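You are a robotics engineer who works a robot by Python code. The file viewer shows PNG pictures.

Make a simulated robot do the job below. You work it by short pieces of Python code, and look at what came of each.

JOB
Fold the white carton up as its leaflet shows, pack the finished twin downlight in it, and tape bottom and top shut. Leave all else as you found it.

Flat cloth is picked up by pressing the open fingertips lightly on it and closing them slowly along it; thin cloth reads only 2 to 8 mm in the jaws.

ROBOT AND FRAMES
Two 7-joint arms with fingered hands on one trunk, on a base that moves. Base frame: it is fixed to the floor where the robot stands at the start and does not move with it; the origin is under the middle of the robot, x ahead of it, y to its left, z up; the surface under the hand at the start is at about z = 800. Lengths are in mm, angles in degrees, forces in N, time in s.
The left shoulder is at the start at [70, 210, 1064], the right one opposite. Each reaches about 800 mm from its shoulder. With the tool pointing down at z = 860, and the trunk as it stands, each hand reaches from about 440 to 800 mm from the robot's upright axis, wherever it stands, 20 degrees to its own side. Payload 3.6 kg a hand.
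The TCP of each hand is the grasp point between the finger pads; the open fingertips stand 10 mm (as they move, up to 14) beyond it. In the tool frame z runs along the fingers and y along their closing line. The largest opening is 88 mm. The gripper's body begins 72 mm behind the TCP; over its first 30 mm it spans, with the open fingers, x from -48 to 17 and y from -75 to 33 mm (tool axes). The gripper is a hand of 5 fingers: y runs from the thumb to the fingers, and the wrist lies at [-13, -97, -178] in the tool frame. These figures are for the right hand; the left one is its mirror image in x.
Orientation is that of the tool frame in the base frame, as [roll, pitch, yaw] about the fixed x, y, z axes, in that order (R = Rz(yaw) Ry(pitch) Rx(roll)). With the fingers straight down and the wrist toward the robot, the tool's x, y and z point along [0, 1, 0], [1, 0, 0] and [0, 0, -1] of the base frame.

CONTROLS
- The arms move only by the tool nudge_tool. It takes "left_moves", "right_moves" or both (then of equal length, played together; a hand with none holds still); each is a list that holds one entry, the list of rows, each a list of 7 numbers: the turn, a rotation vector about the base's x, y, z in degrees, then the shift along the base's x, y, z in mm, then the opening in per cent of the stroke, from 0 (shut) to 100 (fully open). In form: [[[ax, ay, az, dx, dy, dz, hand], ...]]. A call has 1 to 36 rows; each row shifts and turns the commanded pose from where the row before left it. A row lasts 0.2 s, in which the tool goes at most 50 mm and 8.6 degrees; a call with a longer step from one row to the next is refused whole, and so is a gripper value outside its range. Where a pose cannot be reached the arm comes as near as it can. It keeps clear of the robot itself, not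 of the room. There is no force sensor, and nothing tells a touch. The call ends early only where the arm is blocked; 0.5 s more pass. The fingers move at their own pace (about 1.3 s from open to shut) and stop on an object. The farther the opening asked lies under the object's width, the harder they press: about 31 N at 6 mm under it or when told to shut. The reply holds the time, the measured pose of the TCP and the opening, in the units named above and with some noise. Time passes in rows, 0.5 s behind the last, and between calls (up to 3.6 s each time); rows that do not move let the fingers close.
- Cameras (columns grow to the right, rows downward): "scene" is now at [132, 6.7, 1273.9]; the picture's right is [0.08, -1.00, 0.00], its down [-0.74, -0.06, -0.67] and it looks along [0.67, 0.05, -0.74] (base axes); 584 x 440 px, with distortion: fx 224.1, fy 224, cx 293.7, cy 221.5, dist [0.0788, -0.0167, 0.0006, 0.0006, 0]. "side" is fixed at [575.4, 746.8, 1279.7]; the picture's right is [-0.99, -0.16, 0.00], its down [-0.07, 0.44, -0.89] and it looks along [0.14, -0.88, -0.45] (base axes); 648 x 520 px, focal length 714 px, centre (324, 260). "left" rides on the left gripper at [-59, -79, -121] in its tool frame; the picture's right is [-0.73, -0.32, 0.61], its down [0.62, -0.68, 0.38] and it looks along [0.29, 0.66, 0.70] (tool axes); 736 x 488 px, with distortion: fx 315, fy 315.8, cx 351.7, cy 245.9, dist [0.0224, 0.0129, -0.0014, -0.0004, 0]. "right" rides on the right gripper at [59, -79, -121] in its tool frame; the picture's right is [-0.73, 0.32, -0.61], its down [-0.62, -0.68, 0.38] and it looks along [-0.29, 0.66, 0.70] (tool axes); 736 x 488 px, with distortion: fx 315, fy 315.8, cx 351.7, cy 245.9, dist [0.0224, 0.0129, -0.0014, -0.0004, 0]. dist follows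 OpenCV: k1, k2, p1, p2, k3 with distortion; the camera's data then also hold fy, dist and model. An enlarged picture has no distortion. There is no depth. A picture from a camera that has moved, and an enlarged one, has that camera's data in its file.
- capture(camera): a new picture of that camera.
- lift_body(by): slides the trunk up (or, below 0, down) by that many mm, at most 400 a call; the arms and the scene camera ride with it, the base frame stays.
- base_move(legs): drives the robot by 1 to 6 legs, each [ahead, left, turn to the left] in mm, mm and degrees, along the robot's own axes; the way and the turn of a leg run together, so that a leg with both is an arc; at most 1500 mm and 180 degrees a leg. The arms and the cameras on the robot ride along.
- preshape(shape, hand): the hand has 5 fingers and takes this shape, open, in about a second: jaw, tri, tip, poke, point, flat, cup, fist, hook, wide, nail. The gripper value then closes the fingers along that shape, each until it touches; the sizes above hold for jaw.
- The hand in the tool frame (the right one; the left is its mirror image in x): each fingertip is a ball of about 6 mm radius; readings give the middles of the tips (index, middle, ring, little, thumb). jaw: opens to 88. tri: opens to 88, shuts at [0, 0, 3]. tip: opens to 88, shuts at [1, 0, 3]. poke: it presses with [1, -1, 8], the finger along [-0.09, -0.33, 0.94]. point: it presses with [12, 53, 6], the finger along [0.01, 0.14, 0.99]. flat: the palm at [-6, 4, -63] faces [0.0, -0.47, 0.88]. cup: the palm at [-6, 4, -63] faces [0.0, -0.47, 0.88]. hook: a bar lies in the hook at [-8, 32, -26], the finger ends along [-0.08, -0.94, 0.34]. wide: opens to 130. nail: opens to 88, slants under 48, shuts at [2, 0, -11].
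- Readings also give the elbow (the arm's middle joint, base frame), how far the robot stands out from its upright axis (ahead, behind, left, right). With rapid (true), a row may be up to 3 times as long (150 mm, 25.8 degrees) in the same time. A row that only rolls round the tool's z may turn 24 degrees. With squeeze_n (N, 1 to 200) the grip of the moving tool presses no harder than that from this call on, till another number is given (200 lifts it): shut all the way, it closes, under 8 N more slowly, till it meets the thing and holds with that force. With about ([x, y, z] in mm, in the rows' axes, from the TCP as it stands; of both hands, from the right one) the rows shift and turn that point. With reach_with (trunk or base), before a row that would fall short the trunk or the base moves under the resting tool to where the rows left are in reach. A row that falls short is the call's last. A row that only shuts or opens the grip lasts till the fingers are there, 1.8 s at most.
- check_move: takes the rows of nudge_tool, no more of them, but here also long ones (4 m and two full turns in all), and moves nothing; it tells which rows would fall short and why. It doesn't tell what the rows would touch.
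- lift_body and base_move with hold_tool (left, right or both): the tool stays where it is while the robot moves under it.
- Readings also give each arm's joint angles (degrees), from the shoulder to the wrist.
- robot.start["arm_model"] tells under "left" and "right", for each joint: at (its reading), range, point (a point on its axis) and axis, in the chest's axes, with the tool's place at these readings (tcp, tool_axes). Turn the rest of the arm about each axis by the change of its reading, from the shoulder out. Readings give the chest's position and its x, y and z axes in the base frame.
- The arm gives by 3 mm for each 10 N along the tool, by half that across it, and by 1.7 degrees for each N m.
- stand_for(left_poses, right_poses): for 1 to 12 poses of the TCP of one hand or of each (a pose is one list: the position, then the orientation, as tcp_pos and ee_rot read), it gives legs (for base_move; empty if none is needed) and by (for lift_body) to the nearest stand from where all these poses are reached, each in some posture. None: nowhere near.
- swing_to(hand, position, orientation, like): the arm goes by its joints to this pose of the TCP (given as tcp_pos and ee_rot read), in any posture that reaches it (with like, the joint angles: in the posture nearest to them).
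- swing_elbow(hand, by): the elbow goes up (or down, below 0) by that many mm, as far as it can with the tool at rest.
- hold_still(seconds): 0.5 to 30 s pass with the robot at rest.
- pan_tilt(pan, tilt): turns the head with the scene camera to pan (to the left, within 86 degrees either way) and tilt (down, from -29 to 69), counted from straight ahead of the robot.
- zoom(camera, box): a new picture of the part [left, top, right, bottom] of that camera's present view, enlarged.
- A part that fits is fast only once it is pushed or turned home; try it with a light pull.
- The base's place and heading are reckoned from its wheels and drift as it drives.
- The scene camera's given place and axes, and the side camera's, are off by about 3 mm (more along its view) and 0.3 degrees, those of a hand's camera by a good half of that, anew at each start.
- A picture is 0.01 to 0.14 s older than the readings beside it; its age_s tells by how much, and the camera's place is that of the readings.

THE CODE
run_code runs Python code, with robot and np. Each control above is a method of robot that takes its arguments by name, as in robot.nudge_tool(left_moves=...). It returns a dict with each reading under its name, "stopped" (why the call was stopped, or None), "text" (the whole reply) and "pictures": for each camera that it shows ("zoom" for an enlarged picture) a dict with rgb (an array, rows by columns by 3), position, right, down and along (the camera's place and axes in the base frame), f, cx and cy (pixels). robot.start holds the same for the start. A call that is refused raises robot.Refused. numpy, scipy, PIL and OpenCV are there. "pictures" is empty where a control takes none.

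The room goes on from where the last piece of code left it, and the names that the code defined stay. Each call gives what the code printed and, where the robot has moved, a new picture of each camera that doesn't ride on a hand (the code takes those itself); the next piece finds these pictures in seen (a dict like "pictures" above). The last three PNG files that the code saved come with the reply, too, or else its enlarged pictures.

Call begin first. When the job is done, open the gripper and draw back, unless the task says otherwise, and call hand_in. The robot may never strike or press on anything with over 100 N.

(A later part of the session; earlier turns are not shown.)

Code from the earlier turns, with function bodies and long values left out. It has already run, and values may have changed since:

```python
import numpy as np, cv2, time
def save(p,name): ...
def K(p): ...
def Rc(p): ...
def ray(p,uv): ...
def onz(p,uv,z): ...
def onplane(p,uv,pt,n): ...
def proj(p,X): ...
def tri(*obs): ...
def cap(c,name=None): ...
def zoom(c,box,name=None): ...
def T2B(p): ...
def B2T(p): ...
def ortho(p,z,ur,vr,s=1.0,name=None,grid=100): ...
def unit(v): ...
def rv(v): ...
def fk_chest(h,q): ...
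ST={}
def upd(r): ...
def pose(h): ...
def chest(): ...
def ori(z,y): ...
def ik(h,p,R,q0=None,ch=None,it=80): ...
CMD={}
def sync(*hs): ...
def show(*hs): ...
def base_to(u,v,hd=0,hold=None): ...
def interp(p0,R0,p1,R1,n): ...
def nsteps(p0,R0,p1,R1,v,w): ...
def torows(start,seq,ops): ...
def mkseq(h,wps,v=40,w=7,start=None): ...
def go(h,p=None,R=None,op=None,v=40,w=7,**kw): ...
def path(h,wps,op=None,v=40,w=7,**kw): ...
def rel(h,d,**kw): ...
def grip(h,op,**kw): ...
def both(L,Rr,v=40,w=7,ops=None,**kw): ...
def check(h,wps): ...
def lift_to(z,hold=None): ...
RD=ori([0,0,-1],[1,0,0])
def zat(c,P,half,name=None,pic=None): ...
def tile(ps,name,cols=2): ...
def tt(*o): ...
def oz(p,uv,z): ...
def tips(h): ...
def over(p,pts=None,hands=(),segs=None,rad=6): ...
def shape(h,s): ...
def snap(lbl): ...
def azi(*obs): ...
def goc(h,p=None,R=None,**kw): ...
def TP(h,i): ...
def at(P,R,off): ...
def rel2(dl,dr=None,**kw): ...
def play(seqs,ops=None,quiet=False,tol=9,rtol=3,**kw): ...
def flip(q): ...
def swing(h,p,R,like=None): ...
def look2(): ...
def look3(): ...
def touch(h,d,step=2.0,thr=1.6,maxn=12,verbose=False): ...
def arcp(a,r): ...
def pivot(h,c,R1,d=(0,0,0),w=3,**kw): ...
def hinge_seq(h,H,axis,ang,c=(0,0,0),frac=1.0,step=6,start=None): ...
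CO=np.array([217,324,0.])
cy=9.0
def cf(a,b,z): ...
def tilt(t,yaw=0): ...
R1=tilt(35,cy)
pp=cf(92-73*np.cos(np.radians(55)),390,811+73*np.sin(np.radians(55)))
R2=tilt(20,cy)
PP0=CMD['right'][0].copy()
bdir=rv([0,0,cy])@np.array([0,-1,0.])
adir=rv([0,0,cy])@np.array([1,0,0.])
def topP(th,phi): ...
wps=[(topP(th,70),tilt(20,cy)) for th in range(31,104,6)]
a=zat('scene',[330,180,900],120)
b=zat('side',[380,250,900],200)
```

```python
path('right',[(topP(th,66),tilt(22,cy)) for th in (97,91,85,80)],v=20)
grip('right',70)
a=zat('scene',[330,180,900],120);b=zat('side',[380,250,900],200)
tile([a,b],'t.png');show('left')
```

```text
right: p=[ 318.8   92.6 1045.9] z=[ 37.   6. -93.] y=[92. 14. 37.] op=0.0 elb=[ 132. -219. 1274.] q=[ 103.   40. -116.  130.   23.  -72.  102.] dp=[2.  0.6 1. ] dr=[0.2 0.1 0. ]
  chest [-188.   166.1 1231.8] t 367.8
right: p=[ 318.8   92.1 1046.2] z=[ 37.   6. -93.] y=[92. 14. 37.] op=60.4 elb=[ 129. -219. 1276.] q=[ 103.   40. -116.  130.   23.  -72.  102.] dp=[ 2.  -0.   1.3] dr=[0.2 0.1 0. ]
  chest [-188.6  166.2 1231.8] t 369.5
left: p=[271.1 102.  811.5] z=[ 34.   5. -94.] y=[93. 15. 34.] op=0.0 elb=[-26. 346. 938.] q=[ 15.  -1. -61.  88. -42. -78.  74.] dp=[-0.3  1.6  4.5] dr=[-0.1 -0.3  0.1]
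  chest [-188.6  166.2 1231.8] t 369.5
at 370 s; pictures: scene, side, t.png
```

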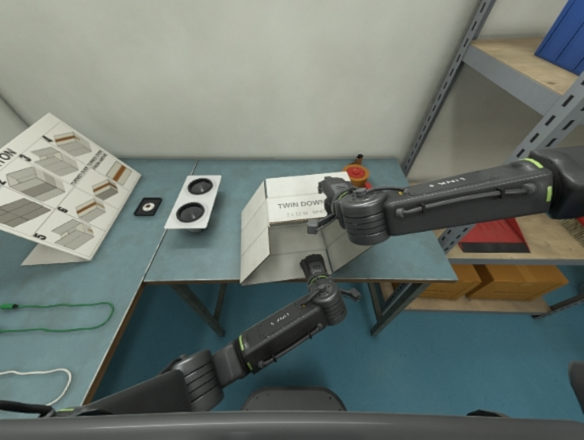

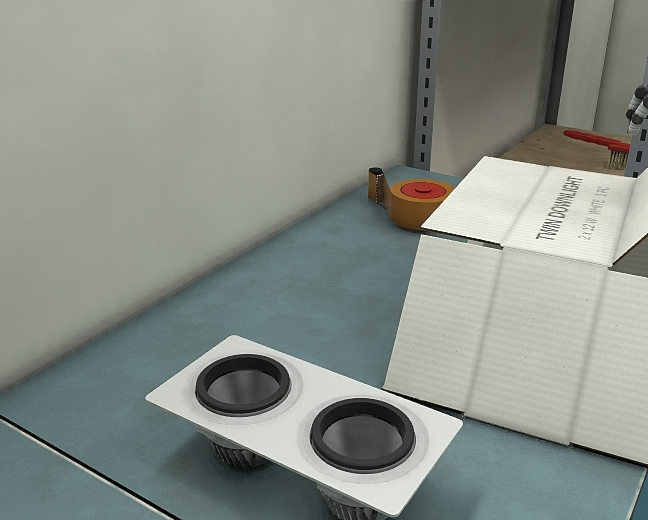

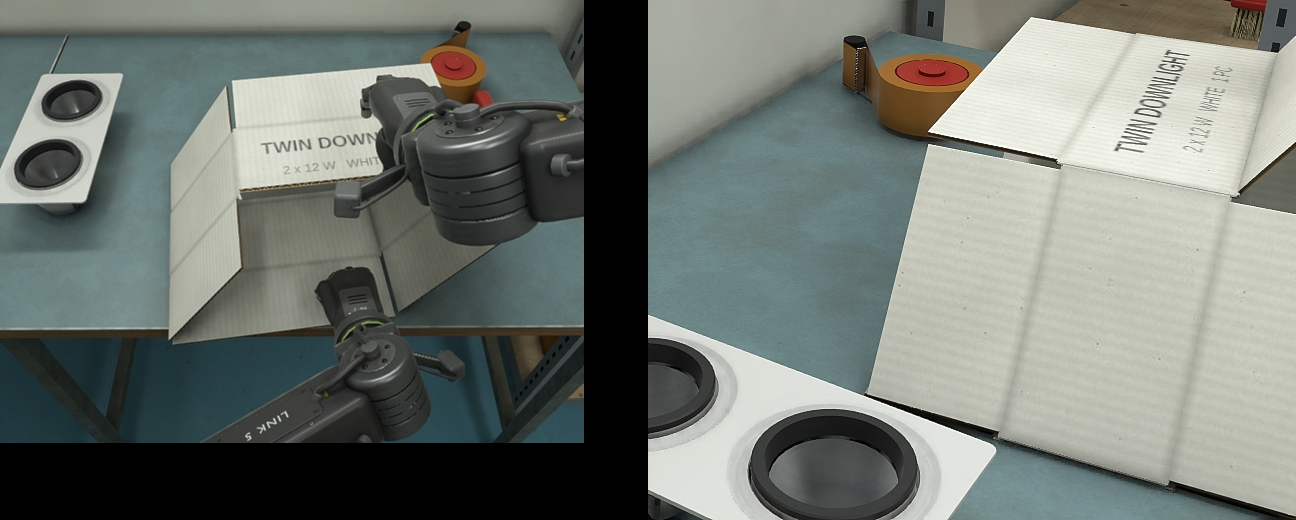

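```python
def tocf(P): 
    q=rv([0,0,-cy])@(np.array(P)-CO);return np.array([q[0],-q[1],P[2]])
for n,pa,pb in [('upper long rear L',(233,79),(281,132)),('short rear top',(227,86),(279,146)),('A rear',(171,165),(219,393)),('D front',(239,197),(584,203)),('upper long rear R',(435,63),(384,17))]:
    X,e=tt((a,pa),(b,pb));print(n,X,tocf(X),e)
print(tocf(oz(a,(169,339),804)),tocf(oz(a,(390,311),803)))
L_,W_,HL,HS,FL,FS=282.,178.,114.,107.,91.,90.
def carton(th=90,fl=None):
    # own frame: x along long side, y along short side, z up the tube; origin at corner A, mid height. returns dict of quads
    fl=fl or {};c,s=np.cos(np.radians(th)),np.sin(np.radians(th))
    A=np.zeros(3);B=np.array([L_,0,0]);D=np.array([W_*c,W_*s,0]);C=B+D;Z=np.array([0,0,1.]);Q={}
    for nm,p,q,H,F in (('L0',A,B,HL,FL),('S1',B,C,HS,FS),('L1',C,D,HL,FL),('S0',D,A,HS,FS)):
        Q[nm]=np.array([p-Z*H/2,q-Z*H/2,q+Z*H/2,p+Z*H/2]);e=unit(q-p);n=np.cross(Z,e)
        for sg,t in ((1,'+'),(-1,'-')):
            an=np.radians(fl.get(nm+t,0));d=(Z*sg*np.cos(an)+n*np.sin(an))*F;p1=p+e*3+Z*sg*H/2;q1=q-e*3+Z*sg*H/2
            Q[nm+t]=np.array([p1,q1,q1+d,p1+d])
    return Q
def csegs(Q,o,R,only=None):
    S=[]
    for k,q in Q.items():
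        if only and k not in only: continue
        w=q@R.T+o;S+=[(w[i],w[(i+1)%4]) for i in range(4)]
    return S
Rly=np.stack([bdir,[0,0,1],-adir],1)  # lying: own +z (bottom end) points to the robot
S=csegs(carton(50,{'L1+':-55}),cf(148,2,802),Rly)
tile([over(a,segs=S),over(b,segs=S)],'t.png')
```

```text
upper long rear L [523.2 260.6 961.6] [292.5 110.5 961.6] [1.1 1.1]
short rear top [519.4 269.  954.2] [290.1 101.7 954.2] [0. 0.]
A rear [504.3 366.3 815.6] [290.4   3.2 815.6] [1.7 1.7]
D front [328.4 238.6 953.3] [ 96.7 101.8 953.3] [0.9 0.9]
upper long rear R [560.1 -14.  959.9] [286.  387.6 959.9] [1.4 1.4]
[ 12.4  -2.6 804. ] [  8.3 271.4 803. ]
at 370 s; pictures: t.png
```

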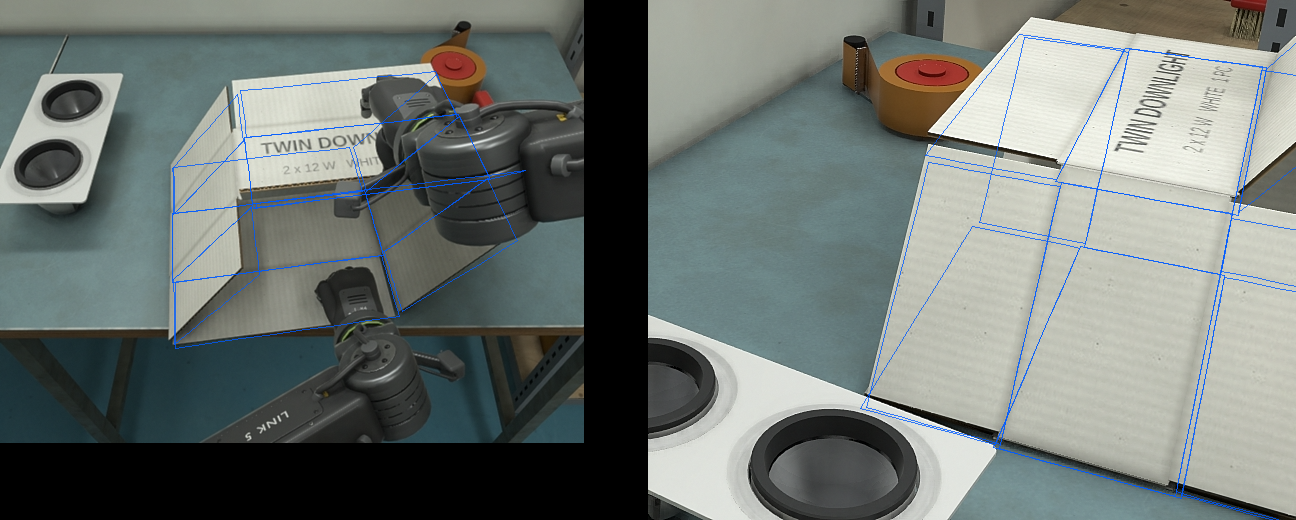

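```python
def flapP(th,phi,bb=215,r=73):
    return cf(94-r*np.cos(np.radians(phi)),2+178*np.cos(np.radians(th))+bb,806+178*np.sin(np.radians(th))+r*np.sin(np.radians(phi)))
R1=tilt(35,cy);pp=flapP(55.5,55)
path('right',[CMD['right'][0]+[0,0,25],(pp-R1[:,2]*45,R1)],v=20,quiet=True);sync('right')
go('right',pp,R1,v=10)
a=over(zat('right',tips('right')[0],220),hands=['right'])
grip('right',0,squeeze_n=25);print(ST['right_fingertips'])
path('left',[CMD['left'][0]+[0,0,15],CMD['left'][0]+[-80,30,40]],v=15,quiet=True)
# shift and square up
CO0=CO.copy();cy0=cy;loc=tocf(CMD['right'][0])
CO=np.array([235,255,0.]);cy=0.
go('right',cf(*loc),tilt(35,0),v=8,w=1)
b=zat('scene',[330,100,900],120);c=zat('side',[380,200,900],200)
S=csegs(carton(55.5,{'L1+':-55}),cf(148,2,804),np.stack([[0,-1,0],[0,0,1],[-1,0,0]],1))
tile([a,over(b,segs=S),over(c,segs=S)],'t.png')
```

```text
right: p=[ 320.    18.5 1010.5] z=[ 57.   9. -82.] y=[81. 12. 57.] op=60.3 elb=[  77. -281. 1220.] q=[  92.   56. -121.  133.   -9.  -68.  107.] dp=[ 1.8  0.3 -2. ] dr=[ 0.2  0.1 -0.3]
  chest [-188.3  165.1 1229.7] t 373.5
right: p=[ 319.9   18.8 1010.2] z=[ 56.   9. -82.] y=[81. 13. 57.] op=0.0 elb=[  77. -281. 1220.] q=[  92.   56. -121.  133.  -10.  -68.  107.] dp=[ 1.7  0.5 -2.3] dr=[-0.   0.2  0. ]
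  chest [-188.3  165.1 1229.7] t 376.7
[[5.0, 0.6, 3.5], [-10.3, 2.6, 2.5], [-23.8, 0.9, 1.2], [-36.4, 1.5, -9.5], [-0.4, -9.3, 1.4]]
right: p=[ 289.5  -63.8 1010.4] z=[ 57.  -1. -82.] y=[82.  0. 57.] op=0.0 elb=[   1. -325. 1210.] q=[  87.   72. -120.  140.  -14.  -69.  104.] dp=[ 2.4 -1.  -2.1] dr=[-0.3  0.1 -0.2]
  chest [-188.6  166.  1233.1] t 382.1
at 382 s; pictures: scene, side, t.png
```

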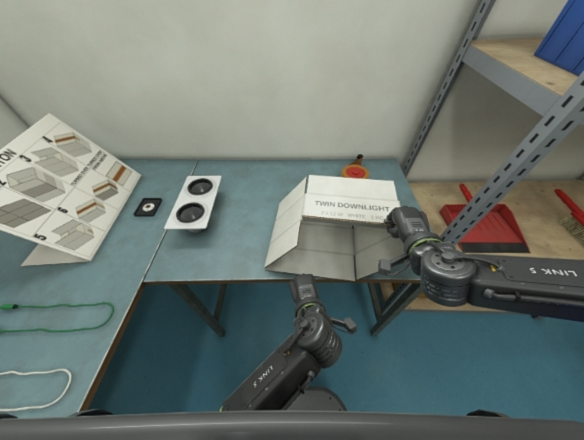

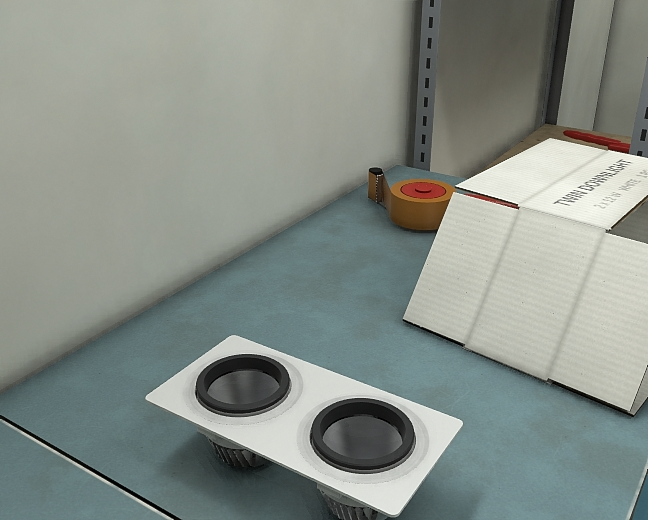

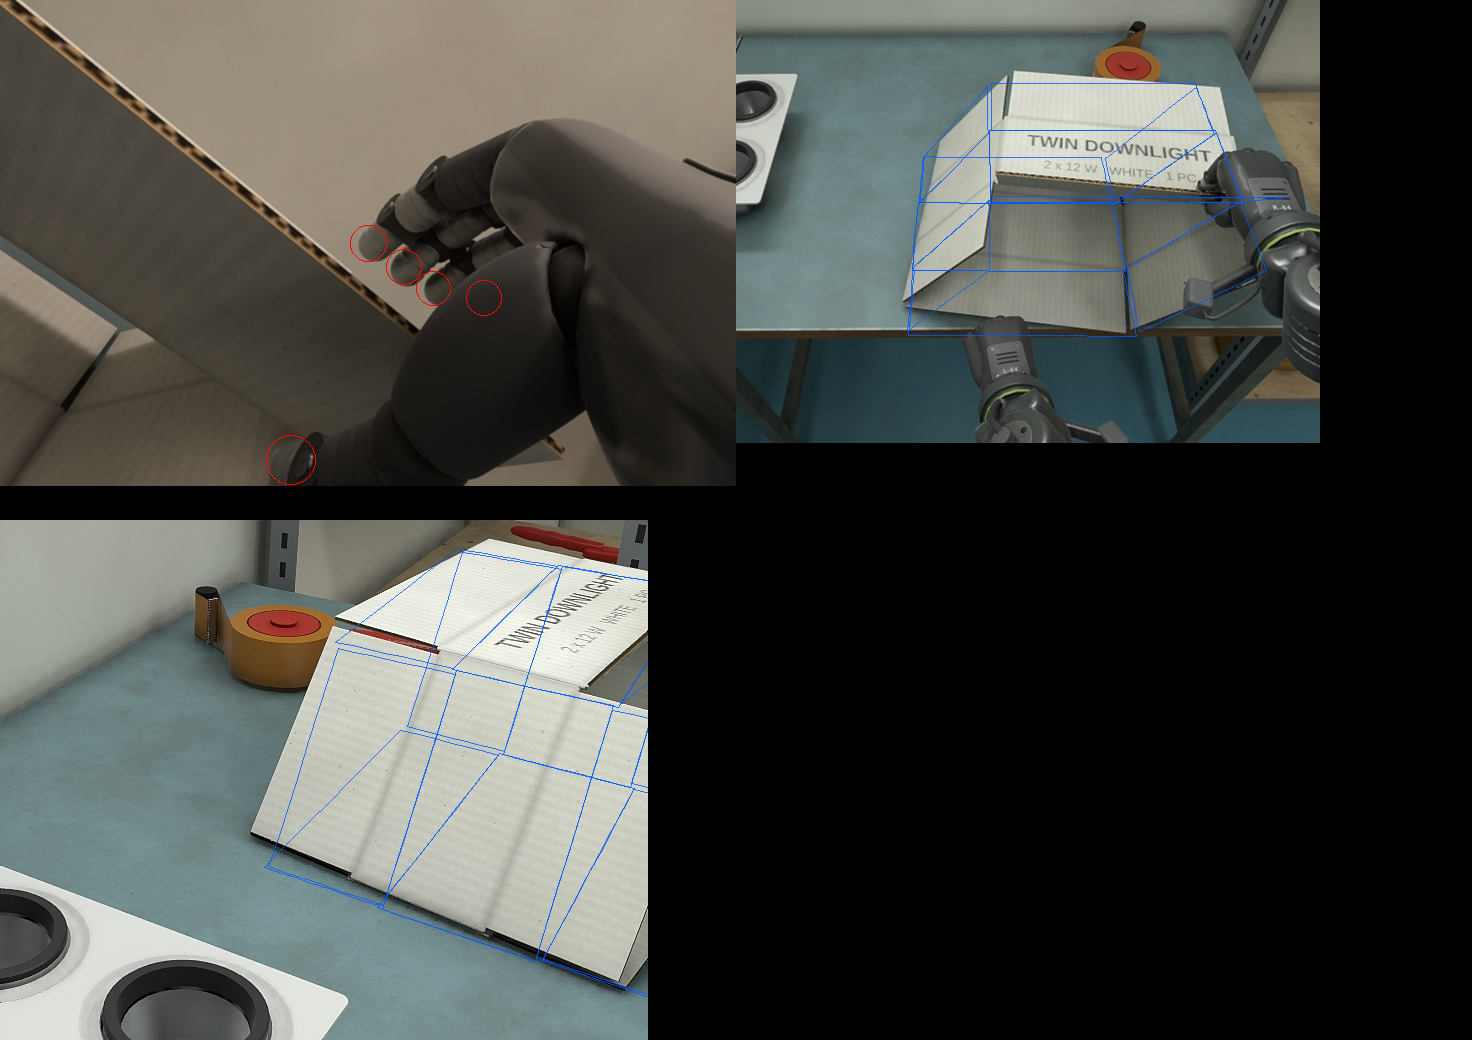

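```python
grip('right',70,quiet=True)
b=zat('scene',[330,100,900],120);c=zat('side',[380,200,900],200)
tile([over(b,segs=S),over(c,segs=S)],'t.png')
ortho(b,803,(200,560),(-180,330),2,'o.png',20);
```

```text
at 384 s; pictures: scene, side, t.png, o.png
```

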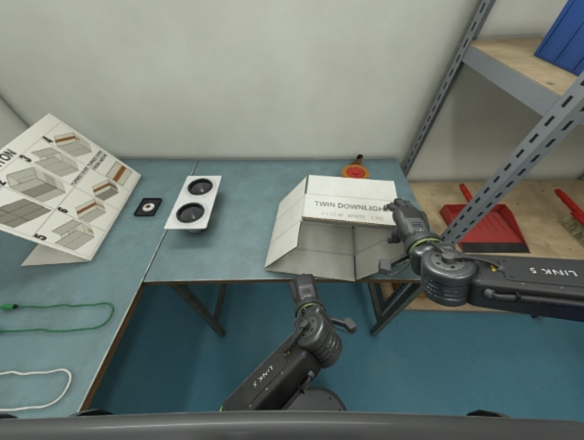

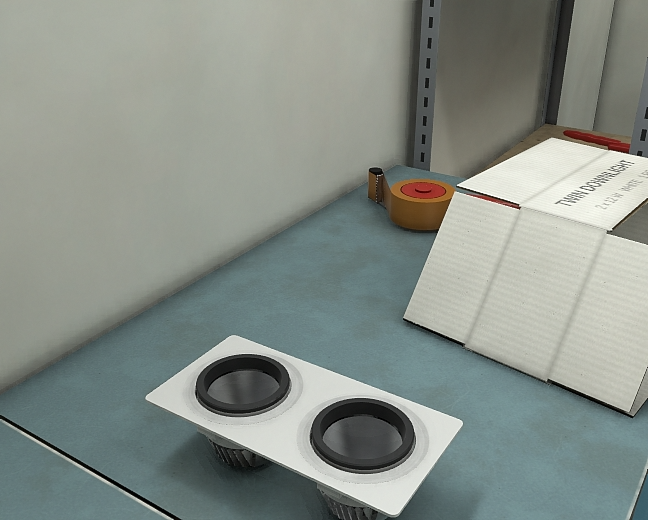

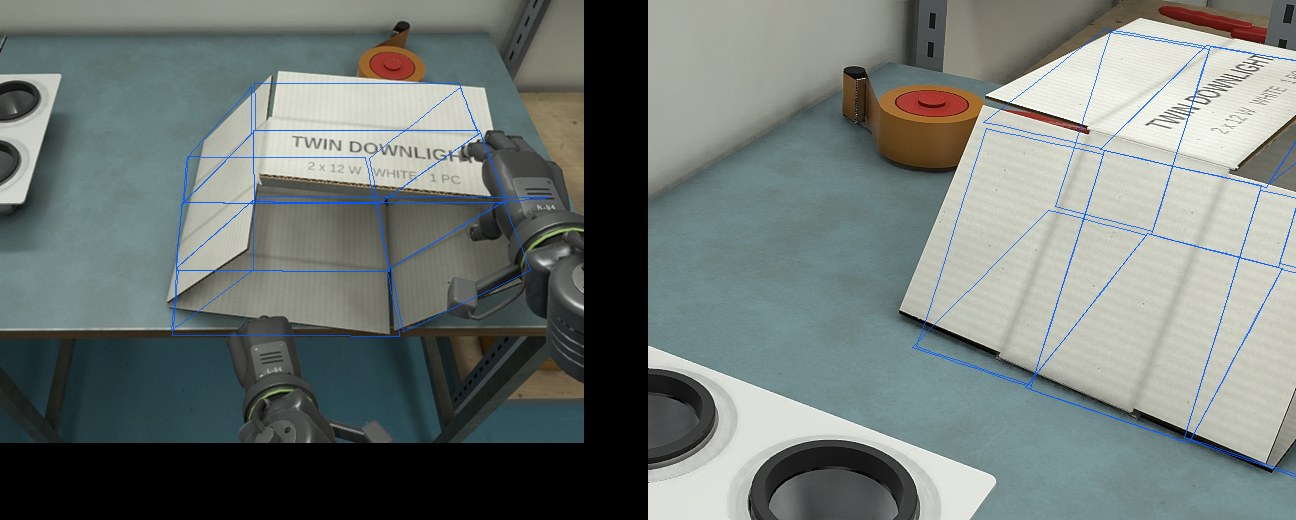

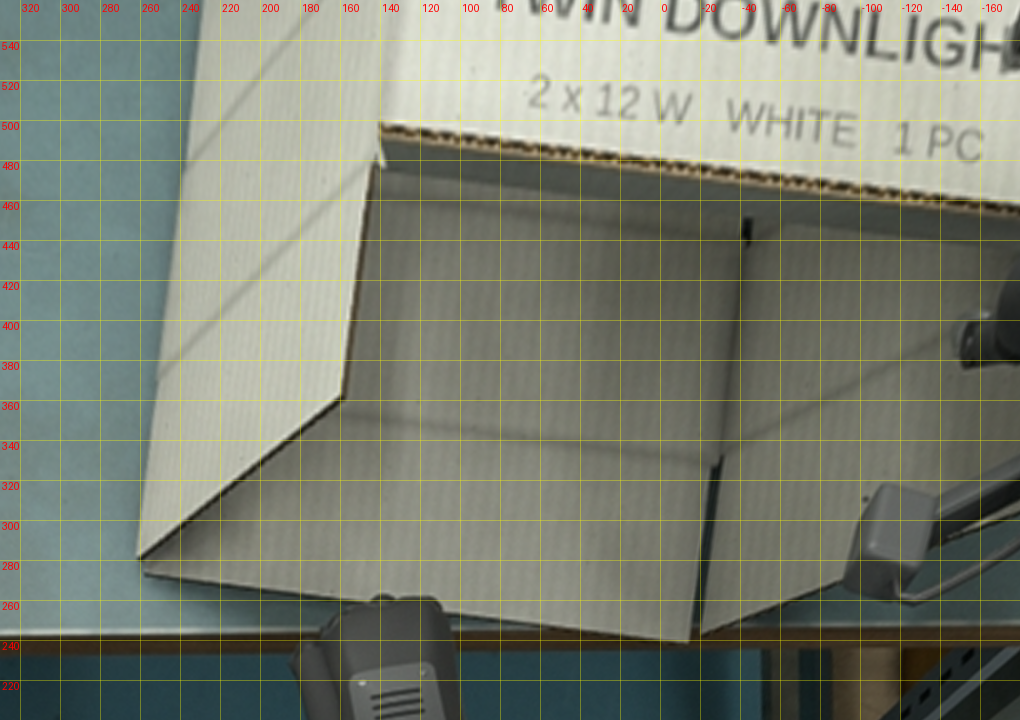

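```python
CO=np.array([273,260,0.]);cy=-7.2
R2=tilt(28,cy)
path('left',[(cf(-40,135,850),R2),cf(48,135,835)],v=15,quiet=True);sync('left')
go('left',cf(50,135,818),v=8,quiet=True)
touch('left',[0,0,-1]);rel('left',[0,0,-3],quiet=True);show('left')
R1=tilt(35,cy+6)
goc('right',flapP(55.5,55),R1,v=10,quiet=True);grip('right',0,squeeze_n=20);print(ST['right_fingertips'])
wps=[(flapP(th,57),R1) for th in range(60,136,5)]
check('right',wps)
path('right',wps[:11],v=16)
b=zat('scene',[330,160,900],120);c=zat('side',[380,250,900],200)
def lying(th,fl): return csegs(carton(th,fl),cf(148,2,804),np.stack([rv([0,0,cy])@[0,-1,0],[0,0,1],rv([0,0,cy])@[-1,0,0]],1))
S=lying(110,{'L1+':-57});tile([over(b,segs=S),over(c,segs=S)],'t.png')
```

```text
touch left [304.4 121.  817. ] -1.8
left: p=[303.8 119.  812.5] z=[ 46.  -6. -88.] y=[ 88. -11.  47.] op=0.0 elb=[-53. 376. 929.] q=[  9.   4. -50.  92. -43. -51.  60.] dp=[-1.9 -0.8 -0.5] dr=[-0.  -0.1 -0. ]
  chest [-187.5  165.8 1230. ] t 388.6
right: p=[ 285.8  -60.4 1012. ] z=[ 57.  -2. -82.] y=[82. -2. 57.] op=0.0 elb=[   7. -322. 1208.] q=[  86.   71. -119.  141.  -13.  -72.  104.] dp=[ 0.9  1.5 -0.5] dr=[-0.1  0.1 -0.2]
  chest [-187.3  165.8 1230. ] t 392.7
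[[6.3, 3.4, 2.9], [-8.9, 2.6, 2.8], [-23.3, 0.8, 0.6], [-35.9, -0.6, -10.2], [1.0, -7.7, 2.2]]
right every row is in reach
right fingertips at the last pose, as now bent (base frame): [[361.0, 24.0, 991.0], [354.0, 11.0, 991.0], [346.0, -1.0, 992.0], [334.0, -10.0, 1000.0], [350.0, 23.0, 986.0]]
right: p=[ 305.   100.7 1035.6] z=[ 58.  -2. -82.] y=[82. -2. 58.] op=0.0 elb=[-33. -69. 934.] q=[ 12.   8. -36. 132. -29. -78.  33.] dp=[-2.2  2.4  1.1] dr=[-0.3 -0.2 -0.3]
  chest [-189.2  166.9 1231.5] t 395.7
at 396 s; pictures: scene, side, t.png
```

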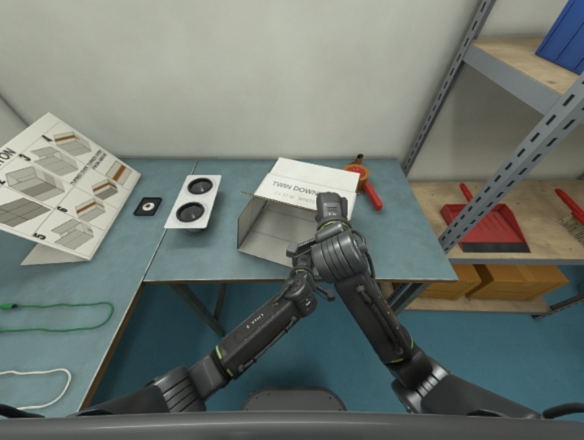

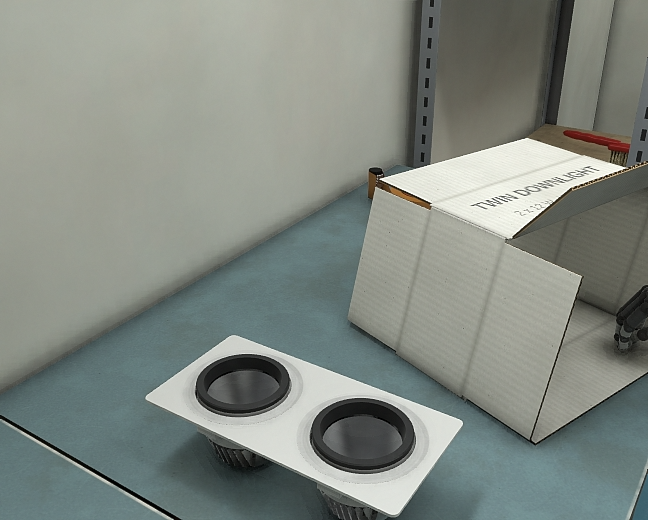

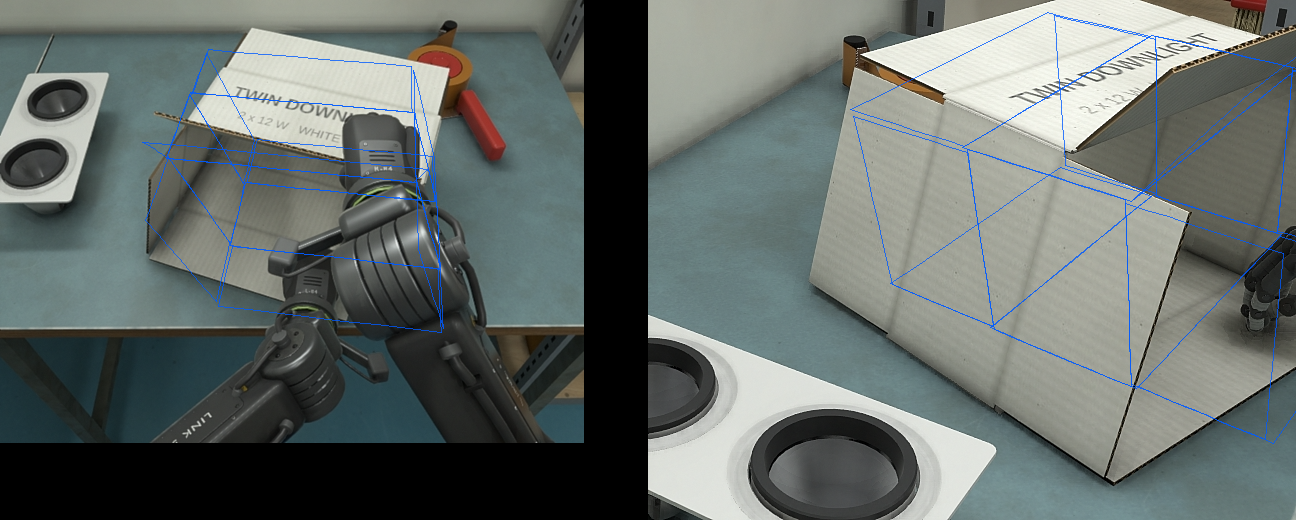

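```python
print(tt((b,(149,258)),(c,(1113-648,483))),tt((b,(150,178)),(c,(1190-648,213))),oz(b,(149,258),803),oz(b,(283,301),803),oz(c,(810-648,283),805))
print(tips('left'))
def press(h,d,want=4.0,step=1.5,maxn=14):
    d=unit(d);e0=(pose(h)[0]-CMD[h][0])@d
    for k in range(maxn):
        rel(h,d*step,v=3,quiet=True);e=-((pose(h)[0]-CMD[h][0])@d-e0)
        if e>want: break
    print('press',h,pose(h)[0],round(e,1),'steps',k+1);return e
path('right',[CMD['right'][0]+[0,-8,-12]],v=6,quiet=True)
press('left',[0,0,-1],5);show();print(tips('left'))
b=zat('scene',[330,160,900],120);c=zat('side',[380,250,900],200)
tile([b,c],'t.png')
```

```text
(array([342.8, 353.1, 807.6]), array([1.5, 1.5])) (array([334.9, 318.5, 978.8]), array([0.6, 0.6])) [343.9 354.6 803. ] [280.5 174.1 803. ] [618.9 253.  805. ]
[[303.2 116.  809.8]
 [307.7 131.2 810.5]
 [309.4 144.2 813.1]
 [307.4 156.7 822.4]
 [307.6 122.2 815. ]]
press left [305.9 122.  811.1] 6.2 steps 5
left: p=[305.9 122.  811.1] z=[ 47.  -6. -88.] y=[ 87. -11.  47.] op=0.0 elb=[-52. 375. 928.] q=[  9.   4. -50.  91. -44. -51.  61.] dp=[0.2 2.2 5.6] dr=[-0.  -0.4 -0. ]
right: p=[ 306.6   93.2 1023. ] z=[ 58.  -2. -82.] y=[82. -2. 58.] op=0.0 elb=[-41. -79. 935.] q=[ 10.  10. -35. 132. -28. -75.  34.] dp=[-0.6  2.9  0.5] dr=[-0.3 -0.2 -0.3]
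  chest [-189.2  167.9 1230.1] t 399.6
[[304.7 116.9 808.5]
 [309.7 131.9 809. ]
 [310.9 145.1 811.8]
 [308.8 157.6 821.1]
 [308.4 123.3 813.6]]
at 400 s; pictures: scene, side, t.png
```

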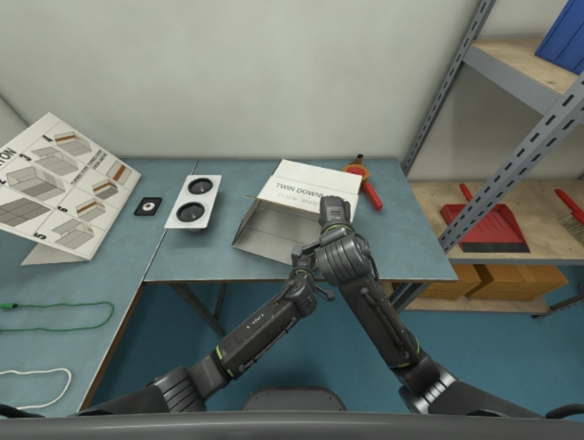

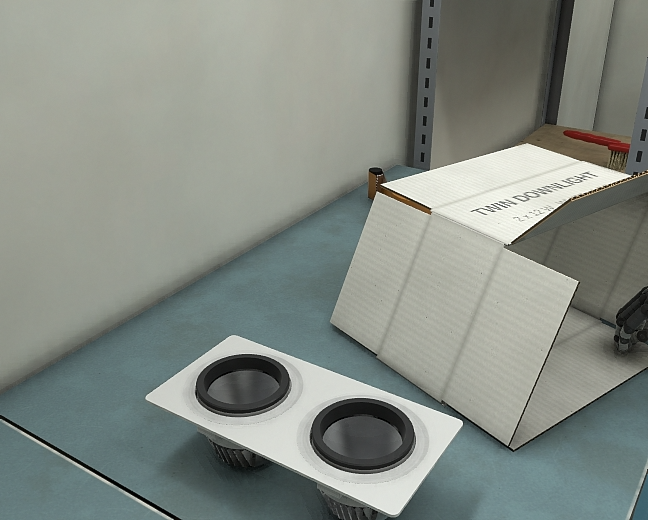

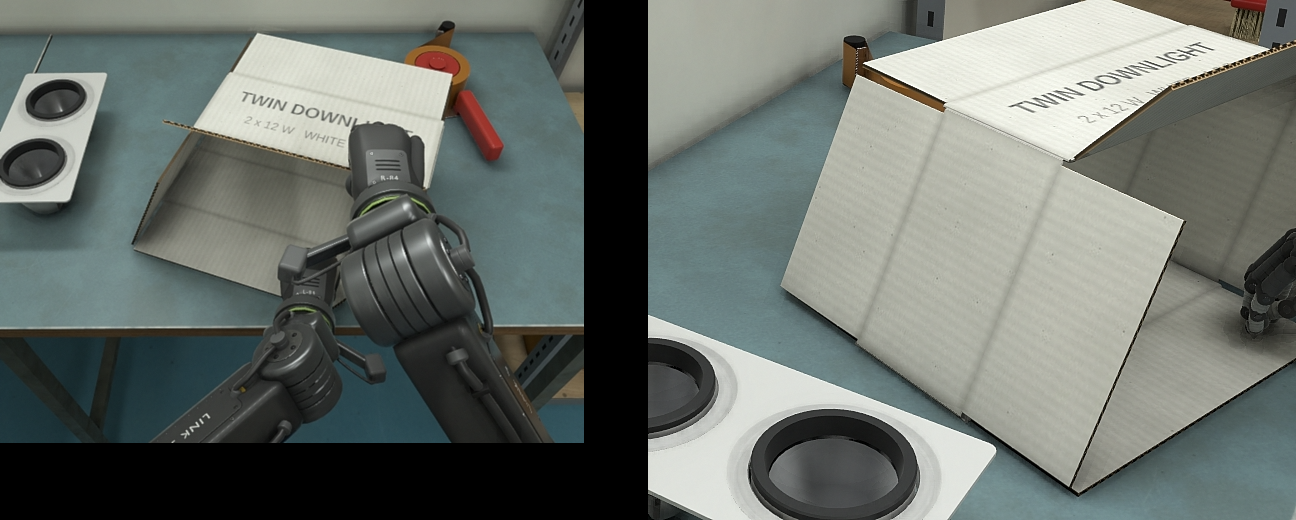

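```python
path('left',[CMD['left'][0]+[0,0,20],CMD['left'][0]+[-110,90,45]],v=15,quiet=True);sync('left')
go('right',[295,-40,1013],tilt(35,2),v=12)
grip('right',70,quiet=True)
b=zat('scene',[330,130,900],120);c=zat('side',[380,220,900],200)
tile([b,c],'t.png');ortho(b,803,(200,560),(-180,400),2,'o.png',20);
```

```text
right: p=[ 294.5  -37.2 1011.8] z=[ 57.   2. -82.] y=[82.  3. 57.] op=0.0 elb=[ -99. -204.  967.] q=[ -2.  33. -13. 139.  -3. -61.  36.] dp=[-0.5  2.8 -1.2] dr=[-0.1 -0.  -0.1]
  chest [-188.7  166.9 1231.5] t 405.2
at 407 s; pictures: scene, side, t.png, o.png
```

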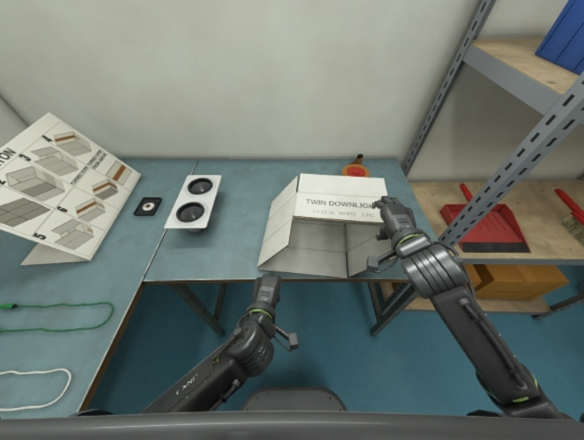

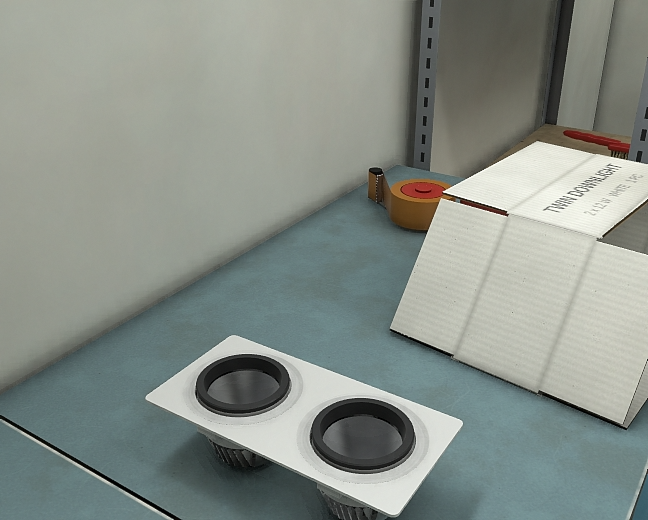

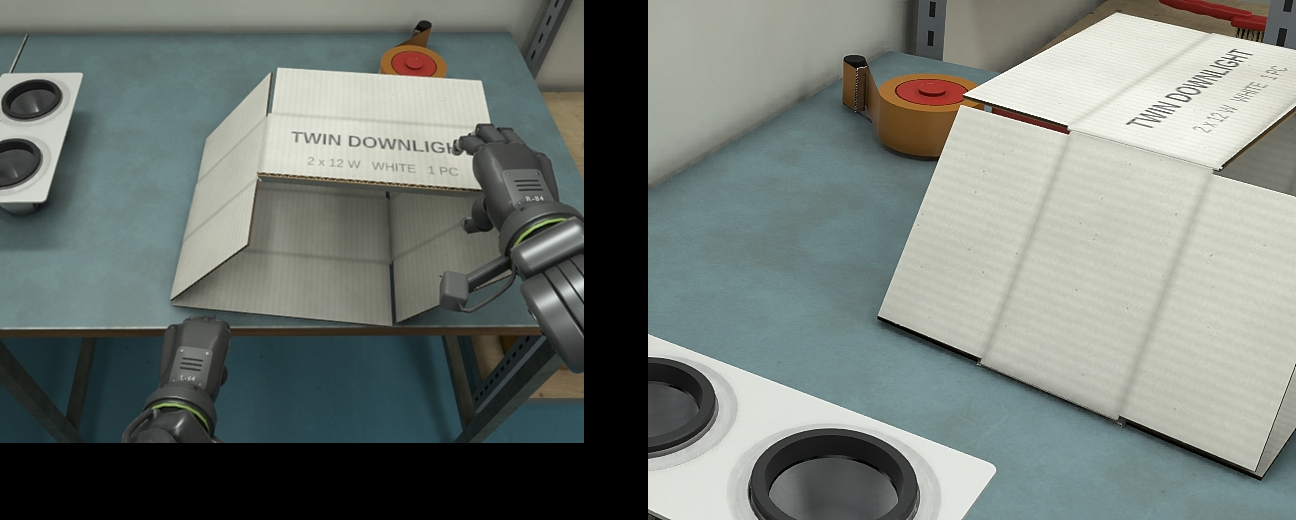

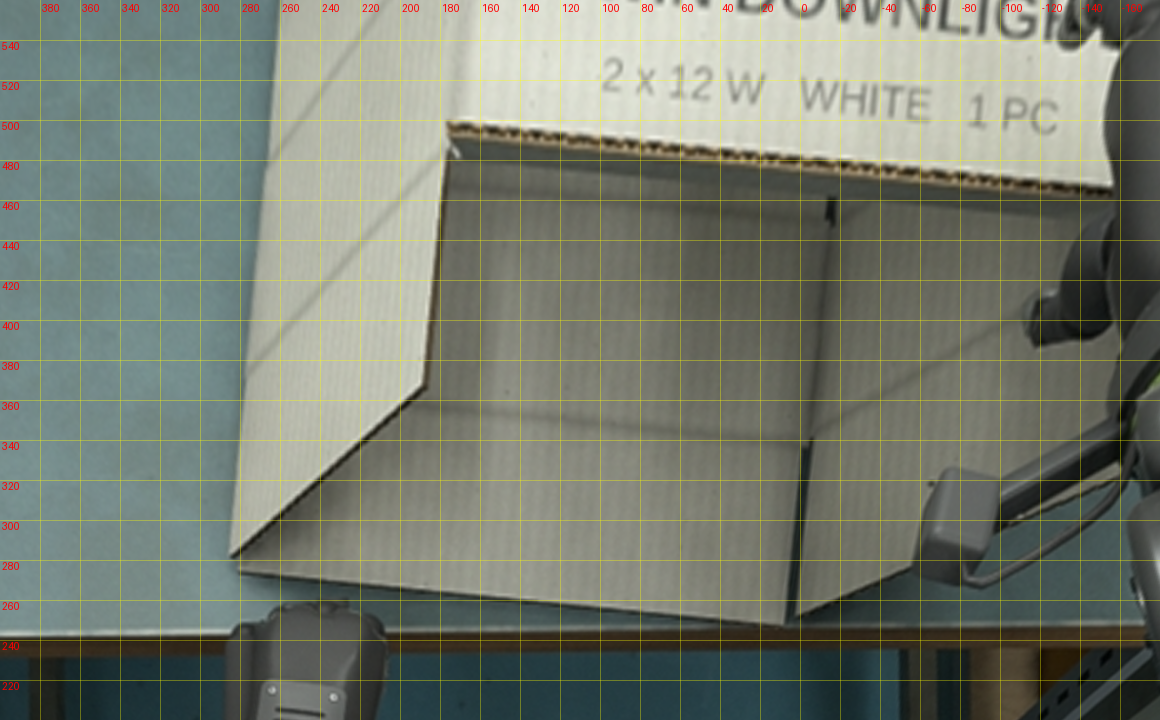

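```python
CO=np.array([274,284,0.]);cy=-5.6
R2=tilt(28,cy)
path('left',[(cf(-40,130,850),R2),cf(48,130,835)],v=15,quiet=True);sync('left')
go('left',cf(50,130,814),v=8,quiet=True)
press('left',[0,0,-1],5.5);show('left');print(tips('left'))
R1=tilt(35,cy+6)
goc('right',flapP(55.7,55),R1,v=10,quiet=True);grip('right',0,squeeze_n=20);print(ST['right_fingertips'])
wps=[(flapP(th,57),R1) for th in range(60,136,5)]
path('right',wps[:11],v=16)
b=zat('scene',[330,160,900],120);c=zat('side',[380,250,900],200)
S=lying(110,{'L1+':-57});tile([over(b,segs=S),over(c,segs=S)],'t.png')
```

```text
press left [311.7 149.4 811. ] 6.9 steps 7
left: p=[311.7 149.4 811. ] z=[ 48.  -5. -88.] y=[87. -9. 48.] op=0.0 elb=[-57. 391. 928.] q=[  8.   6. -47.  93. -43. -49.  61.] dp=[ 0.6 -0.4  7.5] dr=[ 0.  -0.6 -0.1]
  chest [-189.2  166.8 1230.3] t 414.1
[[310.5 144.1 808.8]
 [315.7 159.1 810.1]
 [316.2 172.5 811.7]
 [313.8 185.  820.9]
 [314.3 150.8 815.1]]
right: p=[ 295.   -37.  1010.7] z=[ 58.   0. -82.] y=[82.  1. 58.] op=1.5 elb=[-101. -195.  966.] q=[ -2.  32. -14. 139.  -6. -62.  36.] dp=[ 0.1 -0.1 -2.1] dr=[-0.2 -0.1  0. ]
  chest [-189.   166.7 1230.3] t 418.8
[[4.2, 3.6, 3.4], [-8.3, 2.5, 2.8], [-24.0, 2.1, 0.9], [-36.4, 1.4, -10.1], [0.1, -7.4, 1.1]]
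right: p=[ 312.1  124.9 1035.2] z=[ 58.  -0. -82.] y=[82.  1. 58.] op=1.0 elb=[-25. -53. 940.] q=[ 13.   5. -37. 129. -30. -77.  32.] dp=[-0.6  1.6  0.7] dr=[-0.4 -0.2 -0.1]
  chest [-190.8  167.3 1230.3] t 421.5
at 422 s; pictures: scene, side, t.png
```

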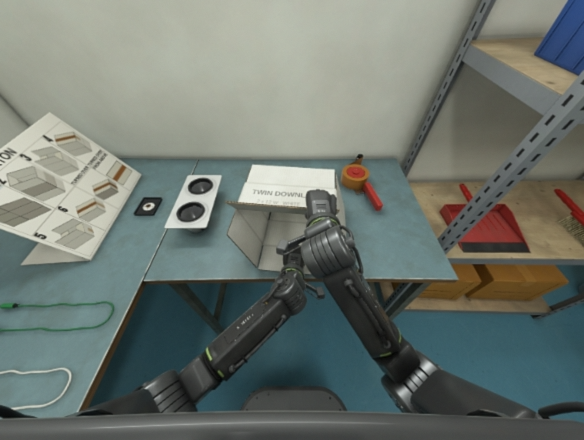

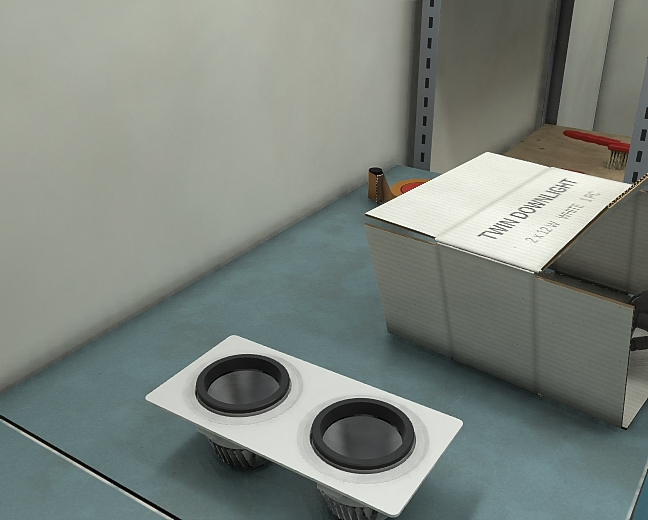

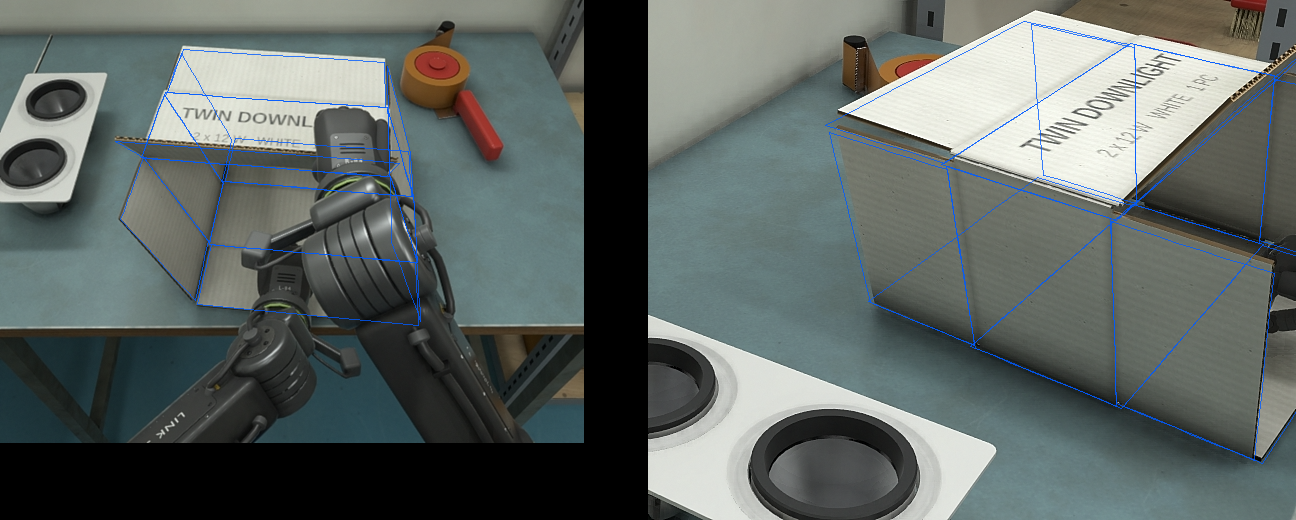

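```python
def overbend(tmax,back=92):
    path('right',[(flapP(th,57),R1) for th in np.linspace(113,tmax,6)],v=14,quiet=True)
    b=zat('scene',[330,200,900],120);c=zat('side',[380,280,900],200);S=lying(tmax,{'L1+':-57});ims=[over(b,segs=S),over(c,segs=S)]
    path('right',[(flapP(th,57),R1) for th in np.linspace(tmax-5,back,8)],v=18,quiet=True)
    grip('right',70,quiet=True)
    b=zat('scene',[330,160,900],120);c=zat('side',[380,250,900],200);S=lying(90,{'L1+':-55})
    tile(ims+[over(b,segs=S),over(c,segs=S)],'t.png');show();return b,c
b,c=overbend(132)
```

```text
left: p=[311.7 149.7 810.9] z=[ 48.  -5. -88.] y=[87. -9. 48.] op=0.0 elb=[-61. 389. 933.] q=[  8.   6. -47.  93. -43. -49.  61.] dp=[ 0.6 -0.   7.4] dr=[ 0.  -0.5  0. ]
right: p=[ 308.    70.2 1046.2] z=[ 57.   0. -82.] y=[82.  1. 57.] op=60.7 elb=[-32. -87. 938.] q=[ 12.  11. -29. 135. -20. -77.  29.] dp=[0.6 1.3 1.1] dr=[-0.1 -0.   0. ]
  chest [-190.2  167.  1230.8] t 427.9
at 428 s; pictures: scene, side, t.png
```

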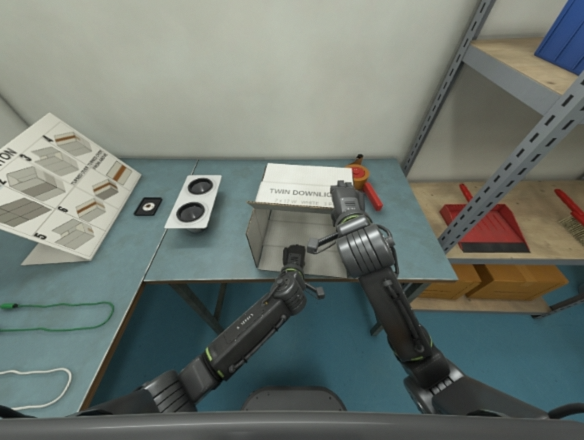

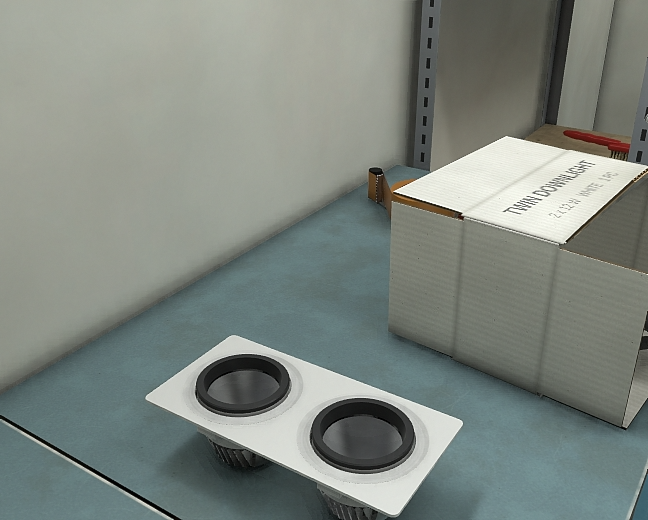

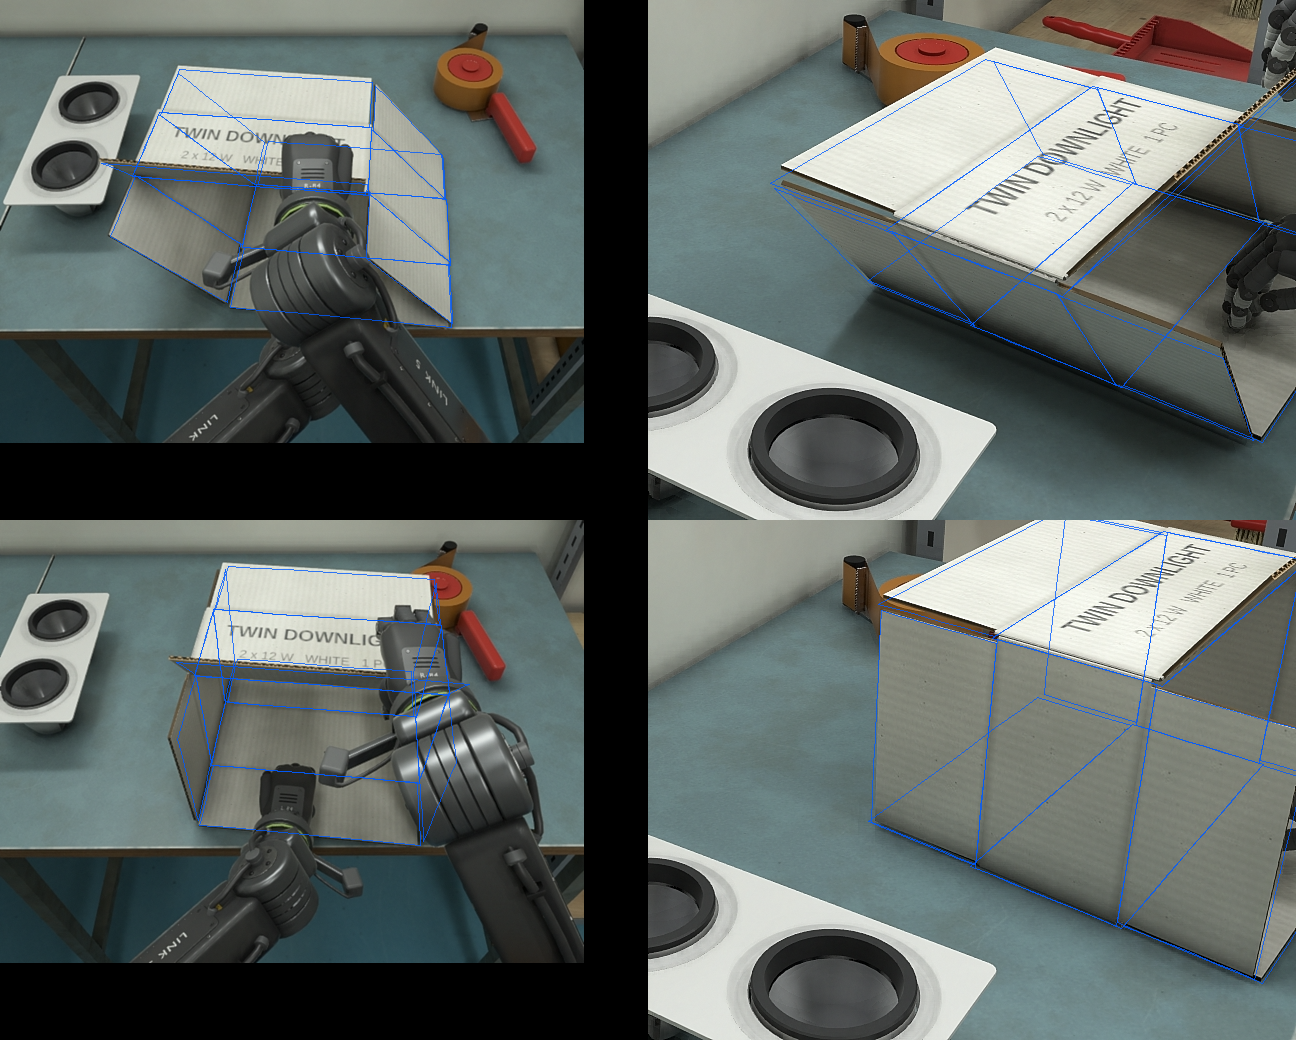

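```python
path('right',[CMD['right'][0]-R1[:,2]*50,[260,-150,1060]],v=25,quiet=True)
path('left',[CMD['left'][0]+[0,0,20],CMD['left'][0]+[-130,20,50]],v=15,quiet=True);sync('left');go('left',[200,400,950],quiet=True)
b=zat('scene',[330,150,900],95);c=zat('side',[400,220,900],190);S=lying(90,{'L1+':-55})
save(b,'b.png');tile([over(b,segs=S),over(c,segs=S)],'t.png')
```

```text
STOP/NOTE: None [] {'right hand out of reach, approached as far as the arm can': 'row 3 (row 3: joint 4, 6 at its end (1 is at the shoulder); short by 13.0 mm and 0.0 degrees)'}
right: p=[ 281.1   58.3 1084.7] z=[ 57.   1. -82.] y=[82.  1. 57.] op=60.8 elb=[-58.  -4. 933.] q=[  7.  -5. -20. 144. -21. -81.   8.] dp=[ 21.1 208.3  24.7] dr=[ 0.  -0.   0.1]
  chest [-190.3  167.  1230.7] t 429.0
Traceback (most recent call last):
  File "code63", line 2, in <module>
    path('right',[CMD['right'][0]-R1[:,2]*50,[260,-150,1060]],v=25,quiet=True)
    ~~~~^^^^^^^^^^^^^^^^^^^^^^^^^^^^^^^^^^^^^^^^^^^^^^^^^^^^^^^^^^^^^^^^^^^^^^
  File "code8", line 37, in path
    return play({h:mkseq(h,wps,v,w)},None if op is None else {h:op},**kw)
  File "code25", line 17, in play
    sync(*seqs);raise RuntimeError('stopped or off course')
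                ^^^^^^^^^^^^^^^^^^^^^^^^^^^^^^^^^^^^^^^^^^^
RuntimeError: stopped or off course
at 429 s; pictures: scene, side
```

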